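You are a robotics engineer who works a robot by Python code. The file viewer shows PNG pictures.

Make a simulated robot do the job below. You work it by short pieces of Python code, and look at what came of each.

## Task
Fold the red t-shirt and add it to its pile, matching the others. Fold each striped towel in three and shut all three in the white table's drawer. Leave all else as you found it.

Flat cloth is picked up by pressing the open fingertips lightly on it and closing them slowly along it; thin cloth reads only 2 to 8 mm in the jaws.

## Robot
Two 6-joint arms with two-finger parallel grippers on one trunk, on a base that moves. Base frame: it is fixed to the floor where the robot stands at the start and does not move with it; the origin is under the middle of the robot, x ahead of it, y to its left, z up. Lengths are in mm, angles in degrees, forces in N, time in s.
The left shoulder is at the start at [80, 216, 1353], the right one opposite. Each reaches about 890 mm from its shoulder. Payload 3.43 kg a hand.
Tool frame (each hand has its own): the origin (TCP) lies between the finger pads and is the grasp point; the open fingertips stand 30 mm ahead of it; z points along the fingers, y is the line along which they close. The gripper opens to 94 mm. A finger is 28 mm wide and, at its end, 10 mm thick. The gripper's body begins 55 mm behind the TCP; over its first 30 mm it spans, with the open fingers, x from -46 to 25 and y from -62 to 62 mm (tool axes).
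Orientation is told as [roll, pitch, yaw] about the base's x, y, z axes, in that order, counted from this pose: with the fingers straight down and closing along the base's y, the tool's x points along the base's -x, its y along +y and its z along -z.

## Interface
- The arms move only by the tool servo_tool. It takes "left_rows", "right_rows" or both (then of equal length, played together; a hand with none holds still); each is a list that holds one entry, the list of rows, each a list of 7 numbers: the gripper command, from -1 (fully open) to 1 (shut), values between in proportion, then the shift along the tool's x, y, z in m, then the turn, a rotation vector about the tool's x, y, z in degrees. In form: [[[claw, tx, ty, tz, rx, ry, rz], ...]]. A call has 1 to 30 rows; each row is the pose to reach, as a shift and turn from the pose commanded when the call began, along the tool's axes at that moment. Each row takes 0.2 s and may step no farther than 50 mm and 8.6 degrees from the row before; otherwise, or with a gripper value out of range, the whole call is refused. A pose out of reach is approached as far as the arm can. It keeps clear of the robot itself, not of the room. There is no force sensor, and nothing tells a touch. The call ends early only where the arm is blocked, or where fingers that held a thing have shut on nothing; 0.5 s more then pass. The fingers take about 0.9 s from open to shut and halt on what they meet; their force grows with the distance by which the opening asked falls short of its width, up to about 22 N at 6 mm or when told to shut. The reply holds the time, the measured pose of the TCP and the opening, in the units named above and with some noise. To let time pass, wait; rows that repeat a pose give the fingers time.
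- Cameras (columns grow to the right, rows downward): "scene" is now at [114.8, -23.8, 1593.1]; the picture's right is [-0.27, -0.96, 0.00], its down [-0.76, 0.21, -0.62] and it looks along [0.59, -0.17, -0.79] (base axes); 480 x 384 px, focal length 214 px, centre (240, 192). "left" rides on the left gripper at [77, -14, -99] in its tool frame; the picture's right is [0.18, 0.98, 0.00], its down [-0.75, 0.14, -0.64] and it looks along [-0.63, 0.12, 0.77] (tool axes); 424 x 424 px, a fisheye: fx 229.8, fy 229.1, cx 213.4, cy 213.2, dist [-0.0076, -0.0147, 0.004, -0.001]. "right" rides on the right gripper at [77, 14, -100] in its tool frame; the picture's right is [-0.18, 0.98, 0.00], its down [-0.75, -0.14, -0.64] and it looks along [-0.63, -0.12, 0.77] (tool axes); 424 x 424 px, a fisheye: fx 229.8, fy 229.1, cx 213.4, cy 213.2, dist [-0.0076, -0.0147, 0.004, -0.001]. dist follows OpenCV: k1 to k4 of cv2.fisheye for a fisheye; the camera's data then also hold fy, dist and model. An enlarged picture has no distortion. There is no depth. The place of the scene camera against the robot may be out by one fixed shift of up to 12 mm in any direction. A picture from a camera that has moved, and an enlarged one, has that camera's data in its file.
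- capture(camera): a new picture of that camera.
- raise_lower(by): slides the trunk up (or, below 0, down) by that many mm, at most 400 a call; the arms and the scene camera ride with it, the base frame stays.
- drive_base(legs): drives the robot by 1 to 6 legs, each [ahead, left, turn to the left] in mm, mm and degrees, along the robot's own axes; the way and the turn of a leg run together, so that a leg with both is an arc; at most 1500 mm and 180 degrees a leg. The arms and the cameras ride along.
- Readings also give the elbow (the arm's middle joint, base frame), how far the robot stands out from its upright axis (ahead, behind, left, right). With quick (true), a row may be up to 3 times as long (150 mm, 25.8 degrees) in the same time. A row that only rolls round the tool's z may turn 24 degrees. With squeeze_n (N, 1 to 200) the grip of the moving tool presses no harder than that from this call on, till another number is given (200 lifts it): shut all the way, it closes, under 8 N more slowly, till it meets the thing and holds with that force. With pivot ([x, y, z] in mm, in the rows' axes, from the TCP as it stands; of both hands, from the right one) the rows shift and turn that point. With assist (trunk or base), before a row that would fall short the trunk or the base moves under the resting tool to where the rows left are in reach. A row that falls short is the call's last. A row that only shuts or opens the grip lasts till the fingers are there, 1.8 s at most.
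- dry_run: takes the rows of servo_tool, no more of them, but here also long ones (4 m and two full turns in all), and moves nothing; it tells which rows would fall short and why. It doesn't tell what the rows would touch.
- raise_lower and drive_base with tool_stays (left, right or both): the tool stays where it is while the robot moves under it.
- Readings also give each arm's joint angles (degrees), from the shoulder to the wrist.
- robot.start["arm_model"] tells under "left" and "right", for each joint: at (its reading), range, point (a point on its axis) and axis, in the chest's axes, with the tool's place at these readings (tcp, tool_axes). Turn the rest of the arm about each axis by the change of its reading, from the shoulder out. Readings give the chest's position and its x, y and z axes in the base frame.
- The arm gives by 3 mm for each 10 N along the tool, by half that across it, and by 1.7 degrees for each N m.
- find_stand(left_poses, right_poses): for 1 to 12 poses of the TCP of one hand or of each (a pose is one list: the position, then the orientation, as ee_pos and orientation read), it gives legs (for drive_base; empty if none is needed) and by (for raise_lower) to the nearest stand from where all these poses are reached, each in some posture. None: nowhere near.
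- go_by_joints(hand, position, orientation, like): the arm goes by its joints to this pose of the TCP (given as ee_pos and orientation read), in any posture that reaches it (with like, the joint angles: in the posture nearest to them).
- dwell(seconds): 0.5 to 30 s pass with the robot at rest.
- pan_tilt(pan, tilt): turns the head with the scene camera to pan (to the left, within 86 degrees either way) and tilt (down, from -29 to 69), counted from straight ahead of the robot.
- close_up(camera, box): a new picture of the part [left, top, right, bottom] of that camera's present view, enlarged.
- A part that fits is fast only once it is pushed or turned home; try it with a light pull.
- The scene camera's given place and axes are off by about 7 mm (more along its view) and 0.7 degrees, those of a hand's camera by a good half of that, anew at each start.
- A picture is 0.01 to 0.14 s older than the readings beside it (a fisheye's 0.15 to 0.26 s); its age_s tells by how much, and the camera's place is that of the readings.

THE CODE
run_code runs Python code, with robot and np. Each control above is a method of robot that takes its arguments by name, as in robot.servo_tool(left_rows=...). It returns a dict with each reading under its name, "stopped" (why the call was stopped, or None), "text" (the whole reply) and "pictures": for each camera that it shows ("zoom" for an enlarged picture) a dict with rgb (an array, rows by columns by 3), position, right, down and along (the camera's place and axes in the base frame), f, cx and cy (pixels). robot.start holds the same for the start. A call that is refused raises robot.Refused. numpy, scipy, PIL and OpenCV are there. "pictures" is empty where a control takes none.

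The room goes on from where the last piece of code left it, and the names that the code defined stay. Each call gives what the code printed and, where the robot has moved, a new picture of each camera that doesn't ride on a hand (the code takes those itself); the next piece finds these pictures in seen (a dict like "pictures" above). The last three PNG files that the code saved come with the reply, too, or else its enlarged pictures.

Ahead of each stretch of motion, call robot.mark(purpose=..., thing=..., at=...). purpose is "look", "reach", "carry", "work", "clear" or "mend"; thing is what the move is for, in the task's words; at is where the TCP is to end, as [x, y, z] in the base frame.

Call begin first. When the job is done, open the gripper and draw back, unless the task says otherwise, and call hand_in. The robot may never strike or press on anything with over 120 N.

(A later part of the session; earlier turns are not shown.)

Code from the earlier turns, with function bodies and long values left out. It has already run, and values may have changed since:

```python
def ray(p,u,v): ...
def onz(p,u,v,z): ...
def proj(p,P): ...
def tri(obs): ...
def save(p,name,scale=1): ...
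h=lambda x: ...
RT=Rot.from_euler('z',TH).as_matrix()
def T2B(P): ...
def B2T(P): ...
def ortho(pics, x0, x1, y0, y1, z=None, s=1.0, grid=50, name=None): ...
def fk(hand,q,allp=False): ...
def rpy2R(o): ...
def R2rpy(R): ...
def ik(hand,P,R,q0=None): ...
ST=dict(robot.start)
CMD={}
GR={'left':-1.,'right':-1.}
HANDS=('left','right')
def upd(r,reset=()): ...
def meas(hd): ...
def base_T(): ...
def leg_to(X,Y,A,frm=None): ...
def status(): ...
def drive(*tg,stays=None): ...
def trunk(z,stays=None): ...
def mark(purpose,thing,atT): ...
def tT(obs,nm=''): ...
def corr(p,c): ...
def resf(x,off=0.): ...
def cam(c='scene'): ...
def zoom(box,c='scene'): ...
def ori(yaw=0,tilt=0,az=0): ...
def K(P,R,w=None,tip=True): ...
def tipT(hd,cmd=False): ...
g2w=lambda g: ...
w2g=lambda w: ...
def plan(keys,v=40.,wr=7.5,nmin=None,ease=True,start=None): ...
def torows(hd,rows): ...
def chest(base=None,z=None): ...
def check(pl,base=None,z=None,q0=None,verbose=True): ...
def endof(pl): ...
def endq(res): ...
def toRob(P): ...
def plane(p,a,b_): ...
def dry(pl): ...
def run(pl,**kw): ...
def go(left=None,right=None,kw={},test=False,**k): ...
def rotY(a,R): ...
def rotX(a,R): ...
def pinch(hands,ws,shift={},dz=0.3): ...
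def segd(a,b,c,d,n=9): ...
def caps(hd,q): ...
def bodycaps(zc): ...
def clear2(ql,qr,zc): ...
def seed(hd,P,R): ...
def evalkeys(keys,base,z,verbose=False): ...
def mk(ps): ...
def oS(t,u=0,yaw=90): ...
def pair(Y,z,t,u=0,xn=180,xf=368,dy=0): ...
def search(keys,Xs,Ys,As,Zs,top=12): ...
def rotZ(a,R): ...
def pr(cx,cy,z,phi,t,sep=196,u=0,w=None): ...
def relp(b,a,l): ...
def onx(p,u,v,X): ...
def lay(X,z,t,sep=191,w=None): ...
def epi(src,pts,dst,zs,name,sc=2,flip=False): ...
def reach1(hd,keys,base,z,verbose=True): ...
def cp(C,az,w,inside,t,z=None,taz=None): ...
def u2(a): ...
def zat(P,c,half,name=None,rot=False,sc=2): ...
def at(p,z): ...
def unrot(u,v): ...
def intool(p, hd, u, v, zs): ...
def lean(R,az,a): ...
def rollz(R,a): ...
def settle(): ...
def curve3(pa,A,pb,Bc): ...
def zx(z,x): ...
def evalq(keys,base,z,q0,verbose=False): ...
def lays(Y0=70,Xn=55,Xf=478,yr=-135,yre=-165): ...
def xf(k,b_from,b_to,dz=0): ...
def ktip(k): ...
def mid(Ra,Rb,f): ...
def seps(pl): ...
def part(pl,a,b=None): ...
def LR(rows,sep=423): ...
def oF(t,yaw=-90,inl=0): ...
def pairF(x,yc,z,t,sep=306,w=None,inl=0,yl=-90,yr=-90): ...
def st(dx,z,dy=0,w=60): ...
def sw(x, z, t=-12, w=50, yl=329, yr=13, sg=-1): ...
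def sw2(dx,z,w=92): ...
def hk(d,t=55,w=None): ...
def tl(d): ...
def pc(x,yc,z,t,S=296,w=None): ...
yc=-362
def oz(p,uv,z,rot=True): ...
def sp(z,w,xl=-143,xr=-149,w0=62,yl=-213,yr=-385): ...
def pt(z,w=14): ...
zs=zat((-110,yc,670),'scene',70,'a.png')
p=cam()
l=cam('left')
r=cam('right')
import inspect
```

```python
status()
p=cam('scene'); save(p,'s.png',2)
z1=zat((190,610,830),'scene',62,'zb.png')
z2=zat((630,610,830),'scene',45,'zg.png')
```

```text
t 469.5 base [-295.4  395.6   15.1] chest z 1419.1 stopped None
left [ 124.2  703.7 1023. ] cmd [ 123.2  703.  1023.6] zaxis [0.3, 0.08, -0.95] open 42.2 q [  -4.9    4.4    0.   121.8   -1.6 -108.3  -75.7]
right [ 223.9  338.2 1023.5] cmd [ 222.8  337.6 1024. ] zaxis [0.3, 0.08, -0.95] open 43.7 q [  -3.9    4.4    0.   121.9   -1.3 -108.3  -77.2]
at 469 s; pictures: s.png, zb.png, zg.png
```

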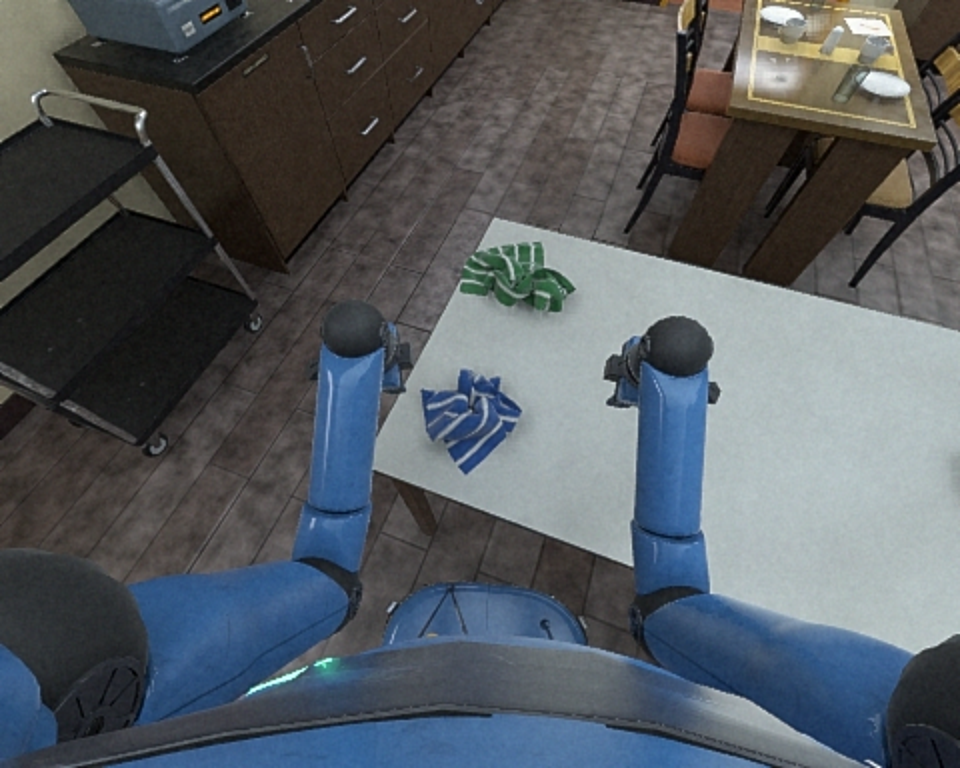

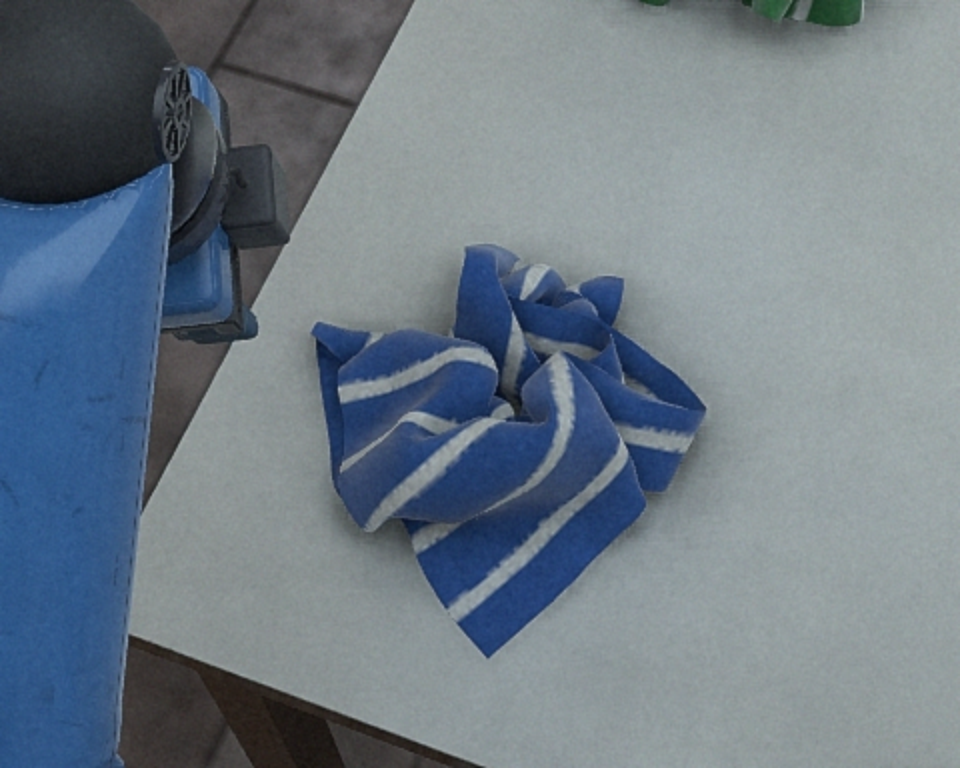

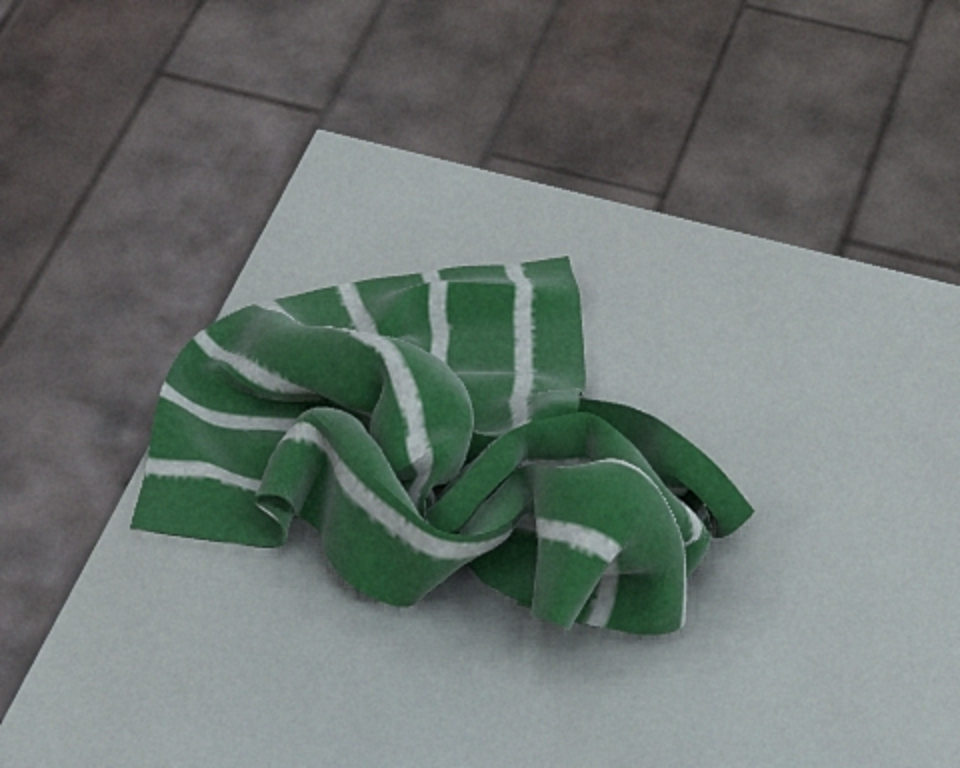

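```python
zl=zat((200,670,820),'left',75,'zl.png')
zr=zat((190,600,820),'right',60,'zr.png')
zs=zat((200,700,820),'scene',30,'zs.png')
```

```text
at 469 s; pictures: zl.png, zr.png, zs.png
```

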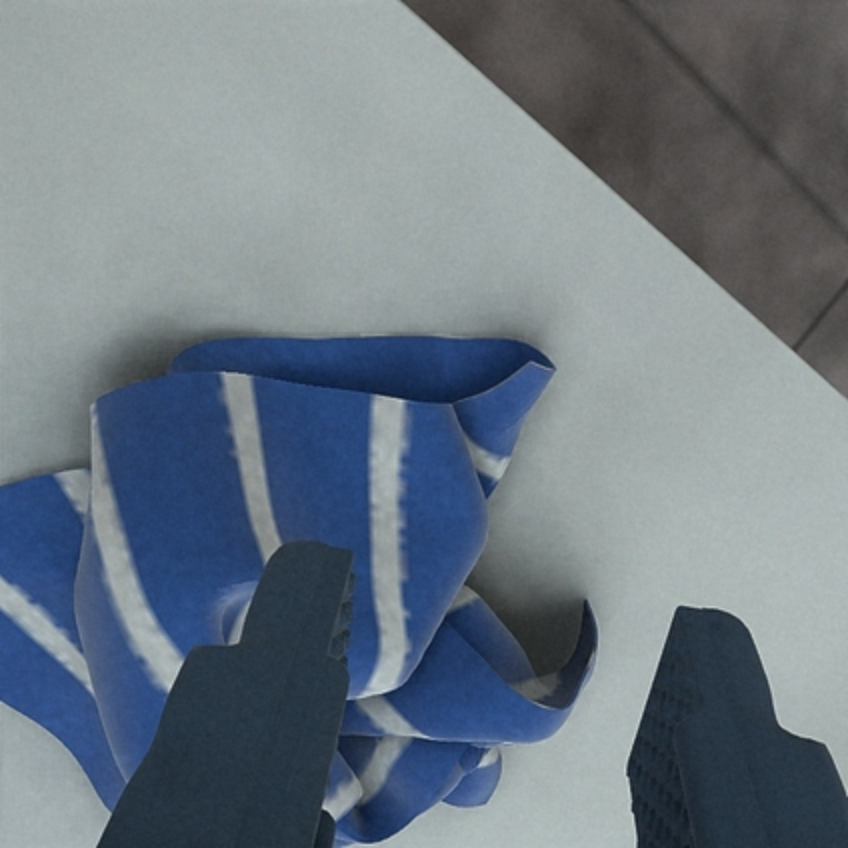

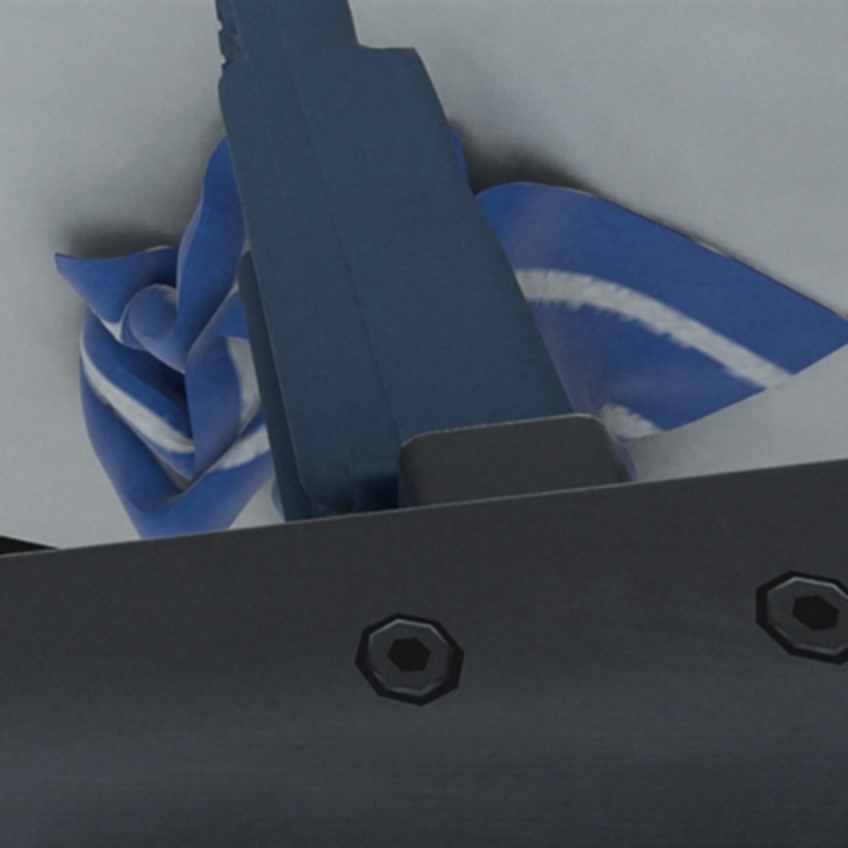

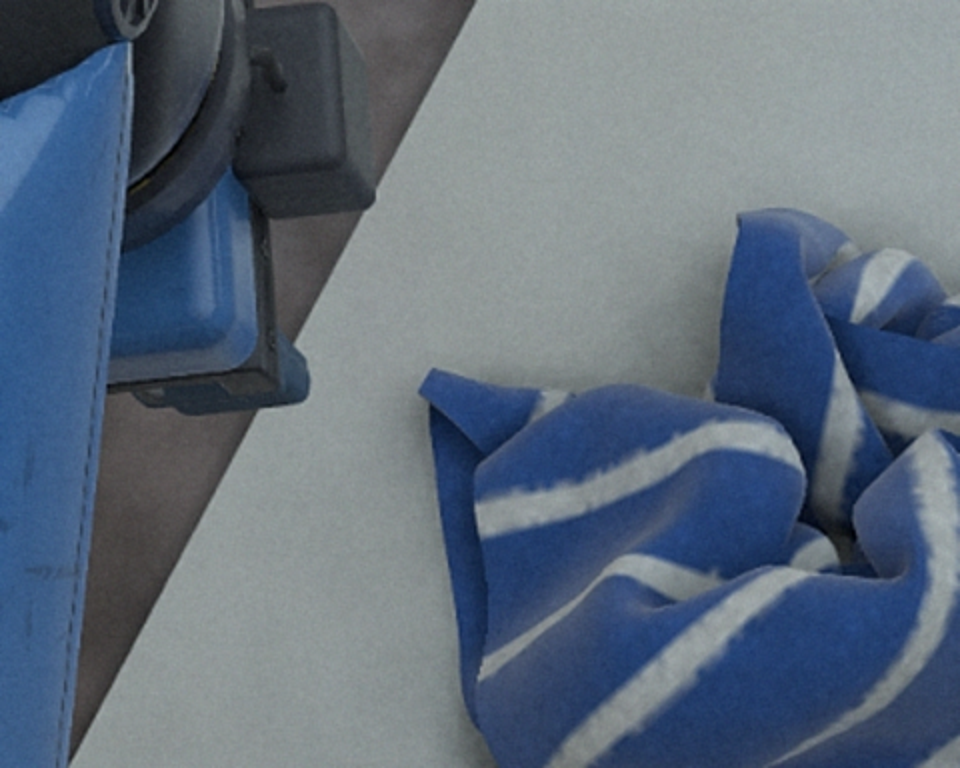

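```python
a=tT([(zl,535,362),(zs,420,391)],'tipA')
b=tT([(zl,553,368),(zs,434,369)],'tipB')
c=tT([(zl,452,403),(zs,476,468)],'e1')
d=tT([(zl,505,470),(zs,555,393)],'stripe')
e=tT([(zl,388,398),(zs,477,518)],'s5')
f_=tT([(zl,235,373),(zs,482,668)],'s4')
print(oz(z1,(489,659),801,rot=False))
for uv in [(520,340),(360,337),(180,352)]: print(uv,oz(zl,uv,803,rot=False),oz(zl,uv,820,rot=False))
zl2=zat((215,715,815),'left',30,'zl2.png')
zs2=zat((215,715,815),'scene',14,'zs2.png')
ortho([z1],0,400,440,800,z=803,s=2.2,name='o.png');
```

```text
tipA [197.8 716.4 823.2] [1.6 1.6]
tipB [207.  717.1 818.4] [0.9 0.9]
e1 [183.9 694.  819.5] [2.5 2.5]
stripe [213.2 684.  816. ] [1.8 1.8]
s5 [167.2 686.6 822.3] [1. 1.]
s4 [129.9 670.  815.5] [0.8 0.8]
[ 60.  559.9 801. ]
(520, 340) [202.  716.1 803. ] [193.6 718.6 820. ]
(360, 337) [159.9 692.4 803. ] [153.9 696.2 820. ]
(180, 352) [118.8 663.7 803. ] [115.1 669.1 820. ]
at 469 s; pictures: zl2.png, zs2.png, o.png
```

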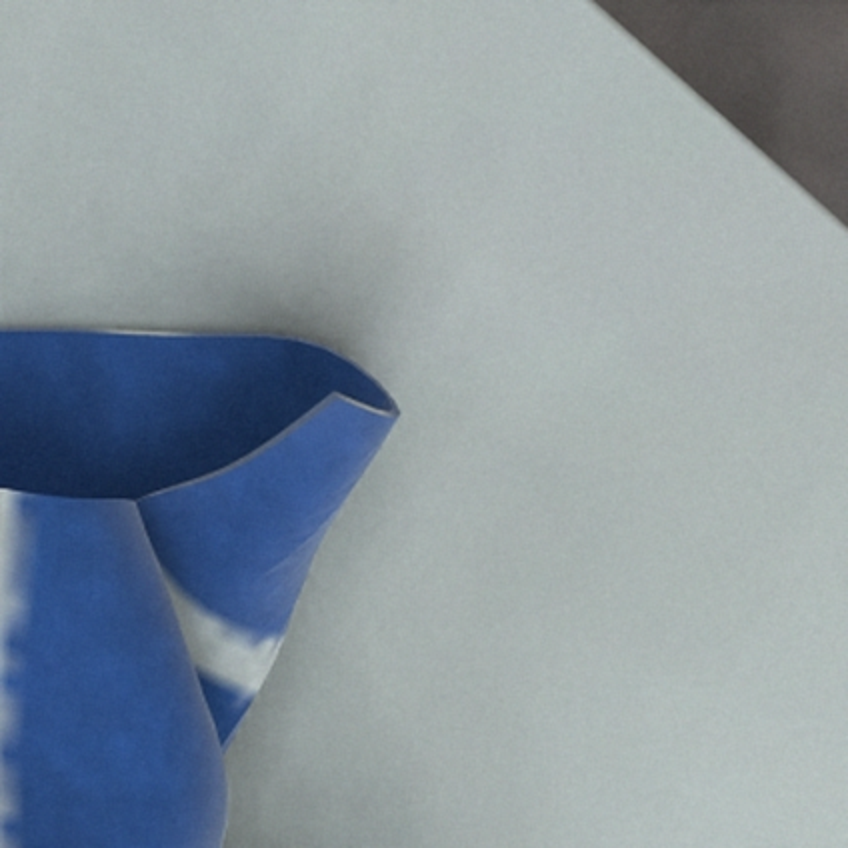

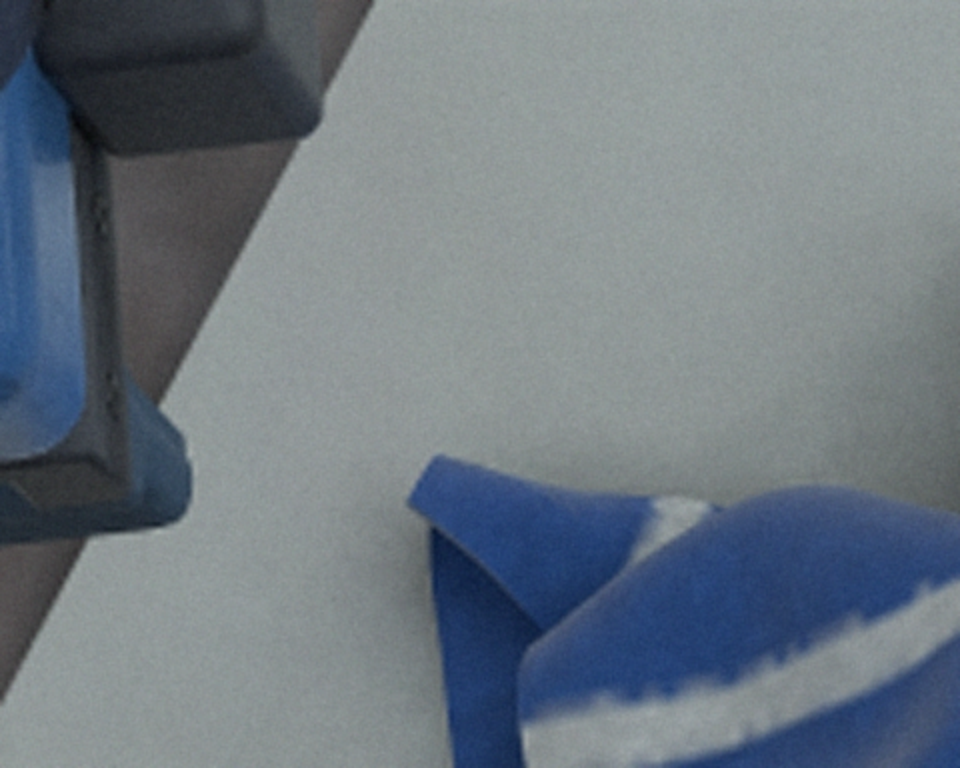

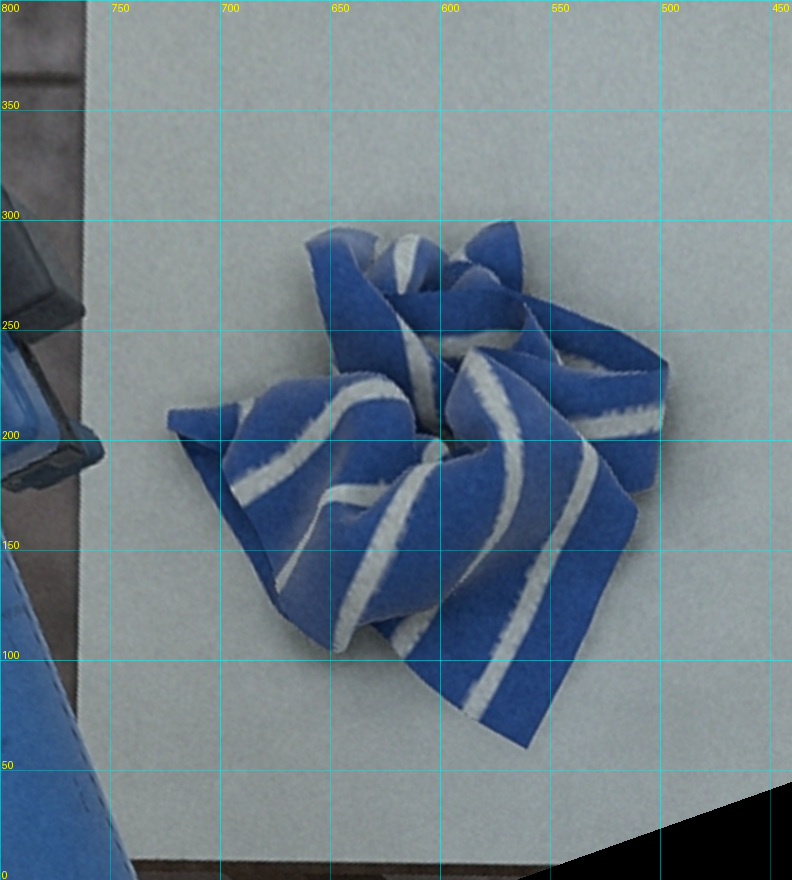

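```python
zr=zat((90,565,803),'right',40,'zr.png')
zl=zat((90,565,803),'left',40,'zl.png')
ortho([zr],20,200,480,660,z=802,s=4.5,grid=20,name='o.png')
kR=K((100,558.5,799.3),ori(63),41);kL=K((216,705,799.3),ori(-100),41)
for z in (1419,1390,1370):
    print(z); evalq({'left':[kL],'right':[kR]},base_T(),z,{hd:ST[hd+'_joint angles'] for hd in HANDS},True)
```

```text
1419
0 err 0.0 arms 37 body 107 margin 22 [  -5.8   24.7   59.    -0.   -83.8 -109.3] [-38.1  13.5  75.8   0.  -89.2  -9.8]
1390
0 err 0.0 arms 36 body 107 margin 20 [  -5.8   23.7   65.9   -0.   -89.6 -109.3] [-38.1  13.1  81.5   0.  -94.6  -9.8]
1370
0 err 0.0 arms 36 body 107 margin 17 [  -5.8   23.4   70.    -0.   -93.4 -109.3] [-38.1  13.1  85.1   0.  -98.2  -9.8]
at 469 s; pictures: zr.png, zl.png, o.png
```

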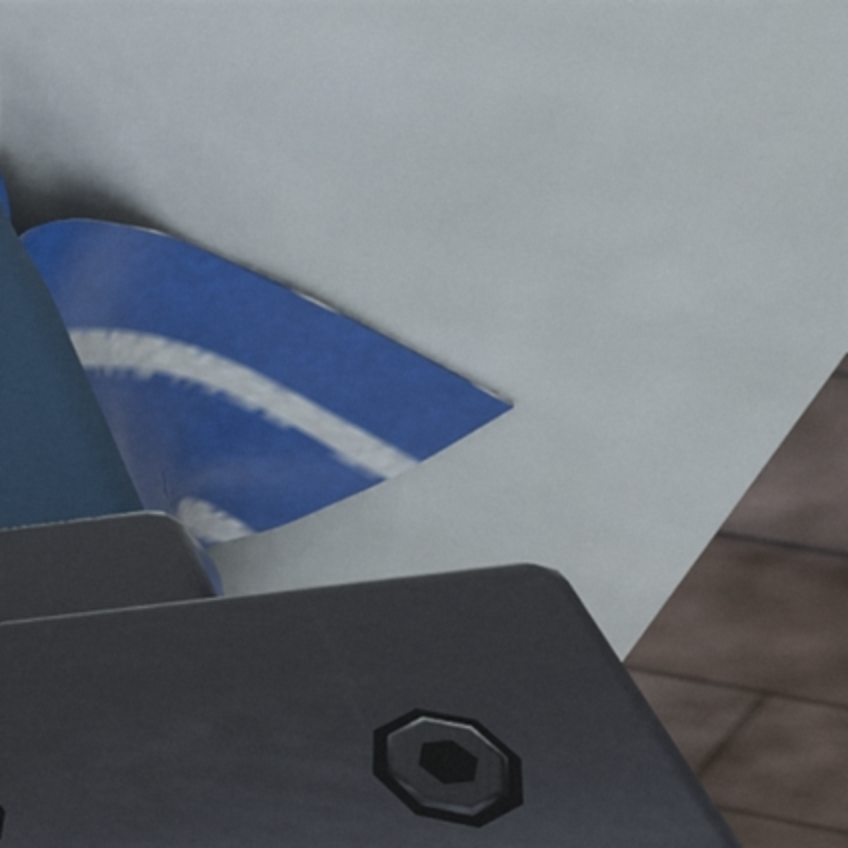

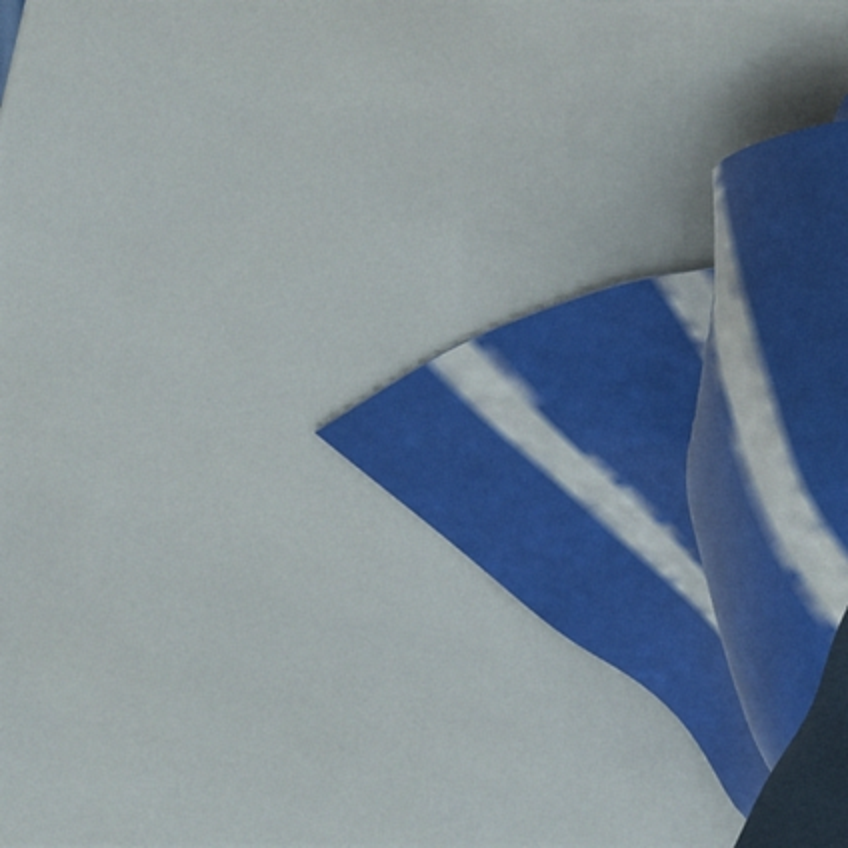

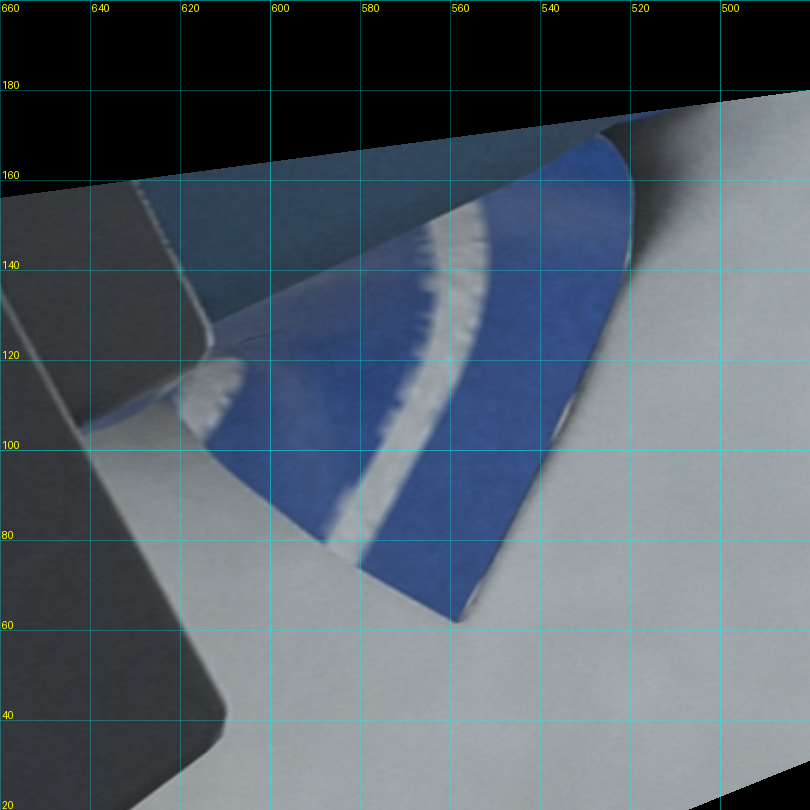

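```python
cR=np.array([61.5,558])+36.5*u2(-28)[:2]+17*u2(62)[:2]
cL=np.array([216.,706.])
mark('reach','blue striped towel',(*cR,829))
kL=[K((200,712,900),ori(-92,5,0),41),K((*cL,848),ori(-100),41)]
kR=[K((125,510,885),ori(70,5,0),41),K((*cR,832),ori(62),41)]
go(left=kL,right=kR,v=42)
status()
zl=zat((200,705,815),'left',62,'zl.png',rot=True)
zr=zat((95,560,803),'right',62,'zr.png',rot=True)
```

```text
t 472.4 base [-295.4  395.6   15.1] chest z 1419.1 stopped None
left [216.8 706.7 877.3] cmd [216. 706. 878.] zaxis [-0.0, 0.0, -1.0] open 42.2 q [  -5.9   23.6    0.    69.5   -0.1  -93.4 -109.4]
right [102.6 556.4 860.8] cmd [101.7 555.9 862. ] zaxis [0.0, -0.0, -1.0] open 40.6 q [-37.6  12.7   0.   82.5  -0.2 -95.3  -9.2]
at 472 s; pictures: scene, zl.png, zr.png
```

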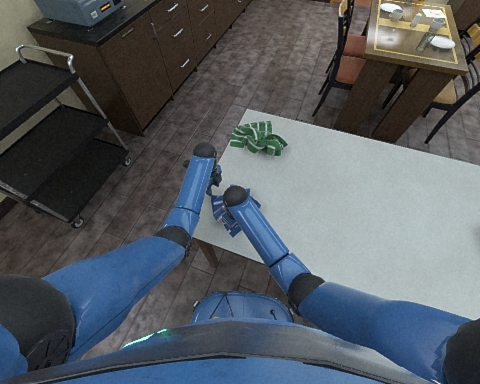

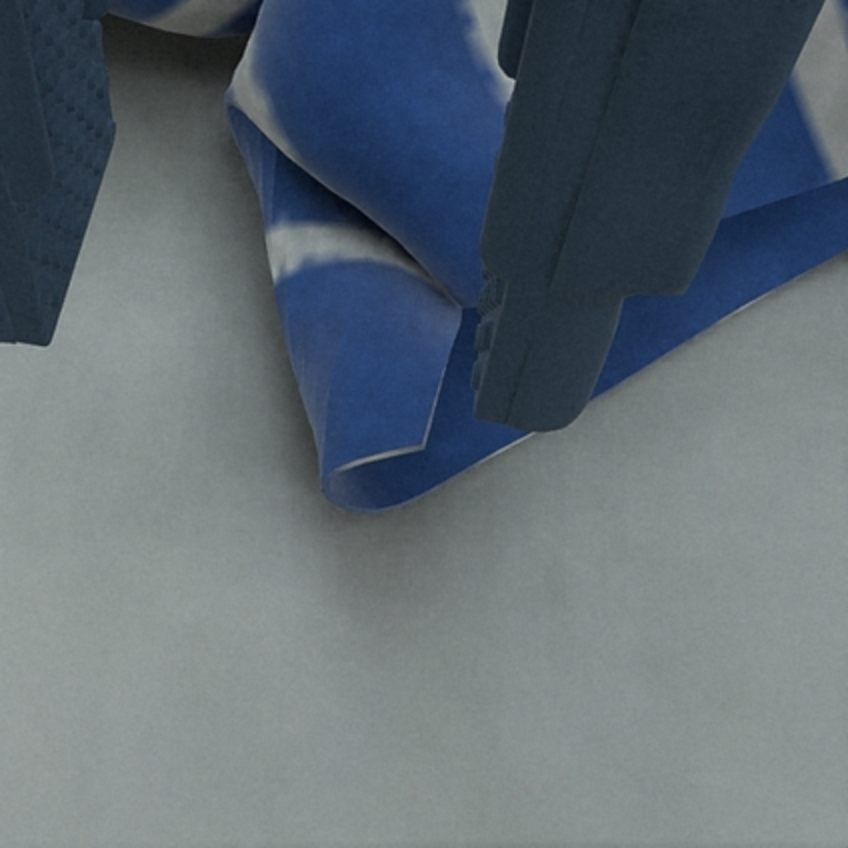

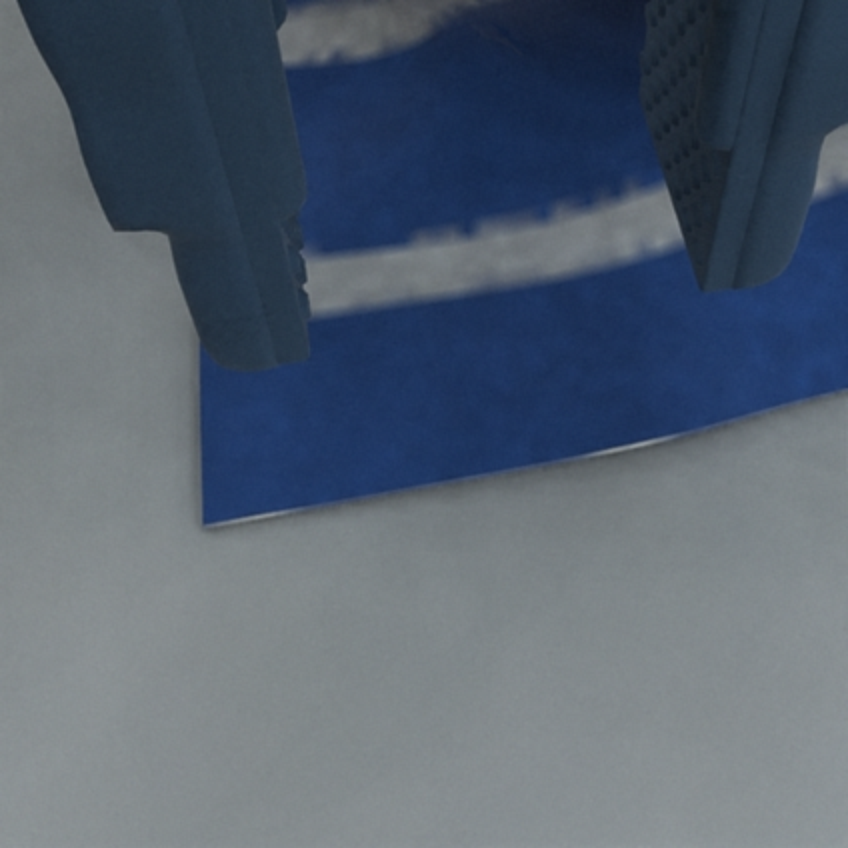

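```python
for nm,a,b,c in [('corner',(425,447),(335,393),(408,502)),('e1',(462,308),(137,499),(545,628)),('stripe@fold',(272,278),(283,637),(655,498)),('curl',(325,478),(399,411),(440,456))]:
    tT([(zl,*unrot(*a)),(zl2,*b),(zs2,*c)],nm); tT([(zl,*unrot(*a)),(zl2,*b)],'   L only')
for uv in [(365,511),(450,475),(530,435),(750,300)]: print(uv,oz(zl,uv,803),oz(zl,uv,812))
print('B1',oz(zr,(204,524),802),oz(zr,(847,390),802),oz(zr,(200,345),802))
```

```text
corner [197.9 716.4 821.8] [0.4 1.2 1.5]
   L only [198.6 716.3 822.3] [0.5 0.5]
e1 [189.8 693.3 813.2] [1.2 0.7 1.5]
   L only [190.6 692.1 811.6] [0.1 0.1]
stripe@fold [215.4 687.9 811.7] [1.2 1.3 2.3]
   L only [216.7 687.2 811.3] [0.2 0.2]
curl [209.4 717.6 814.9] [0.6 1.2 1.7]
   L only [210.2 717.4 815.5] [0.4 0.4]
(365, 511) [204.4 717.  803. ] [205.  720.5 812. ]
(450, 475) [193.  712.1 803. ] [194.2 715.9 812. ]
(530, 435) [181.7 706.4 803. ] [183.6 710.5 812. ]
(750, 300) [147.5 685.5 803. ] [151.1 690.7 812. ]
B1 [ 63.1 560.9 802. ] [135.8 525.3 802. ] [ 74.5 581.5 802. ]
at 472 s; pictures: none, as the robot has not moved
```

```python
cR=np.array([102.2,557.8]);cL=np.array([214.7,702.8])
mark('reach','blue striped towel',(*cR,829.3))
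go(left=[K((*cL,826),ori(-100),32),K((*cL,799.3),ori(-100),32)],right=[K((*cR,818),ori(62),41),K((*cR,799.3),ori(62),41)],v=14)
zl=zat((205,705,810),'left',62,'zl.png',rot=True)
zr=zat((95,560,803),'right',62,'zr.png',rot=True)
status()
```

```text
t 473.9 base [-295.4  395.6   15.1] chest z 1419.4 stopped None
left [215.8 703.4 832.4] cmd [214.7 702.8 829.3] zaxis [-0.0, 0.0, -1.0] open 32.5 q [  -6.2   24.8    0.    59.3   -0.1  -84.4 -109. ]
right [103.4 558.2 831.5] cmd [102.2 557.8 829.3] zaxis [0.0, -0.0, -1.0] open 40.5 q [-37.6  13.5   0.   76.   -0.2 -89.4  -9.2]
at 474 s; pictures: scene, zl.png, zr.png
```

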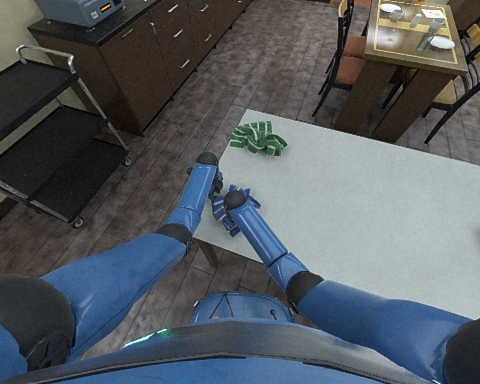

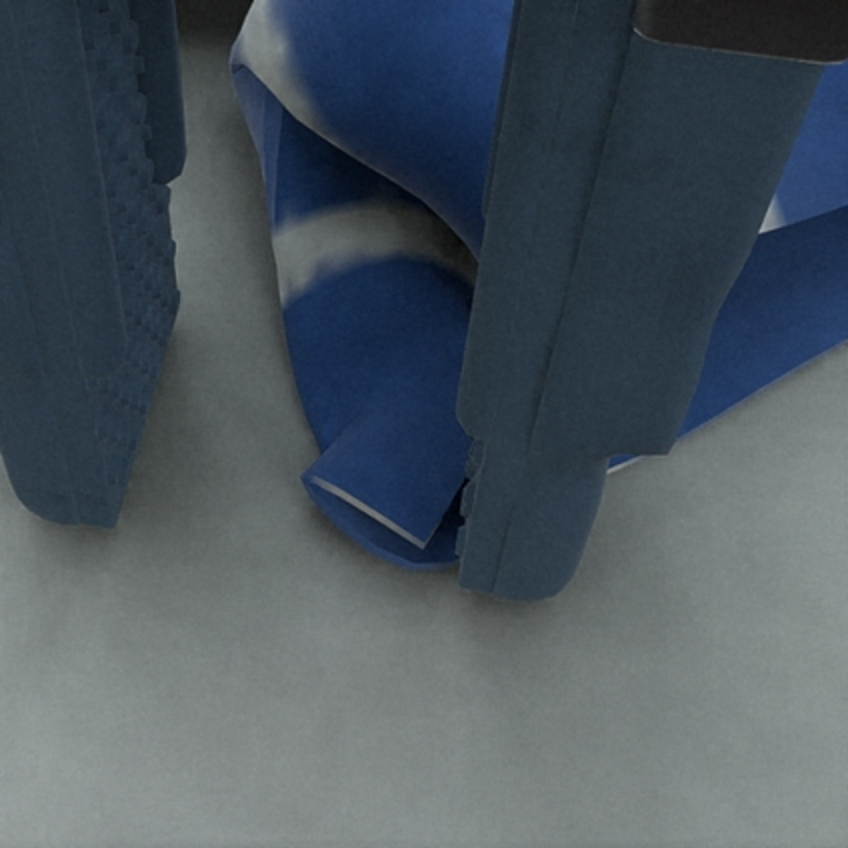

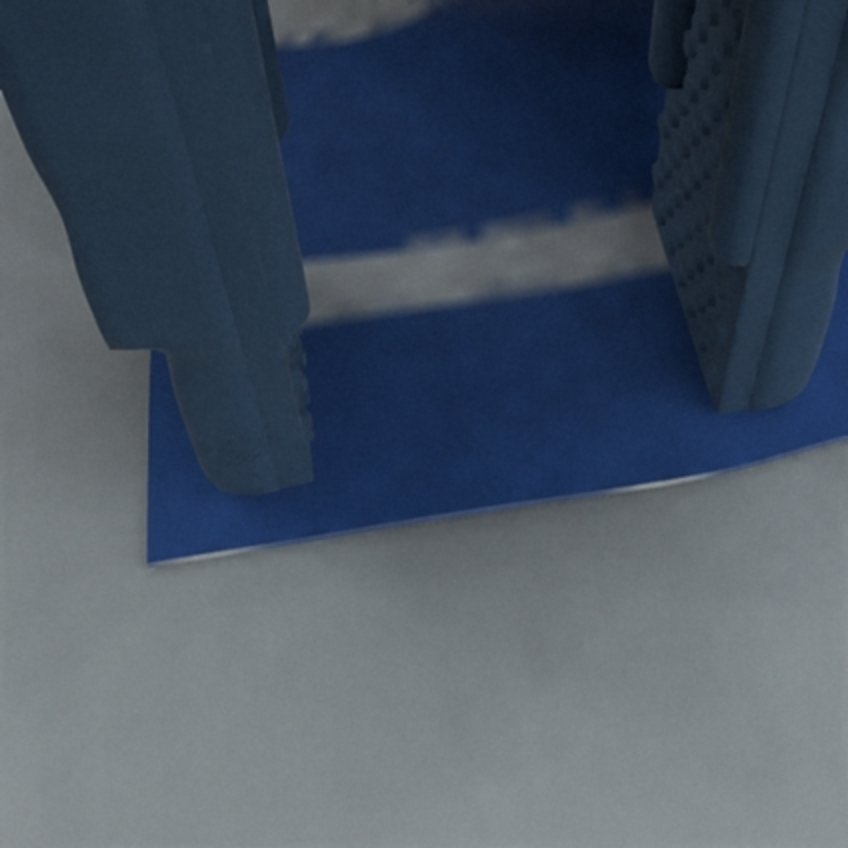

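```python
def pinch2(hands,n=8,shift={},dz=0.3):
    pl={}
    for hd in hands:
        P,R=CMD[hd];sv=RT@np.array(shift.get(hd,[0,0,0]),float);w0=g2w(GR[hd])
        ws=list(np.linspace(w0,0,n+1)[1:])+[0]
        pl[hd]=[(P+sv*(w0-w)/w0+np.array([0,0,dz*(w0-w)/w0]),R,w2g(w)) for w in ws]
    return run(pl)
mark('work','blue striped towel',(*cR,829.3))
pinch2(HANDS,8,{'left':list(-7*u2(-10)[:2])+[0],'right':list(3*u2(-28)[:2])+[0]})
status()
zl=zat((205,705,810),'left',62,'zl.png',rot=True)
zr=zat((95,560,803),'right',62,'zr.png',rot=True)
```

```text
t 478.6 base [-295.4  395.6   15.1] chest z 1419.2 stopped None
left [209.5 704.2 832.6] cmd [207.8 704.  829.6] zaxis [0.01, -0.0, -1.0] open 2.4 q [  -5.9   23.     0.    62.2    0.2  -84.9 -109.4]
right [106.3 557.2 832. ] cmd [104.8 556.4 829.6] zaxis [0.01, 0.0, -1.0] open 2.6 q [-37.2  13.5   0.   76.2  -0.1 -89.4  -9.8]
at 479 s; pictures: scene, zl.png, zr.png
```

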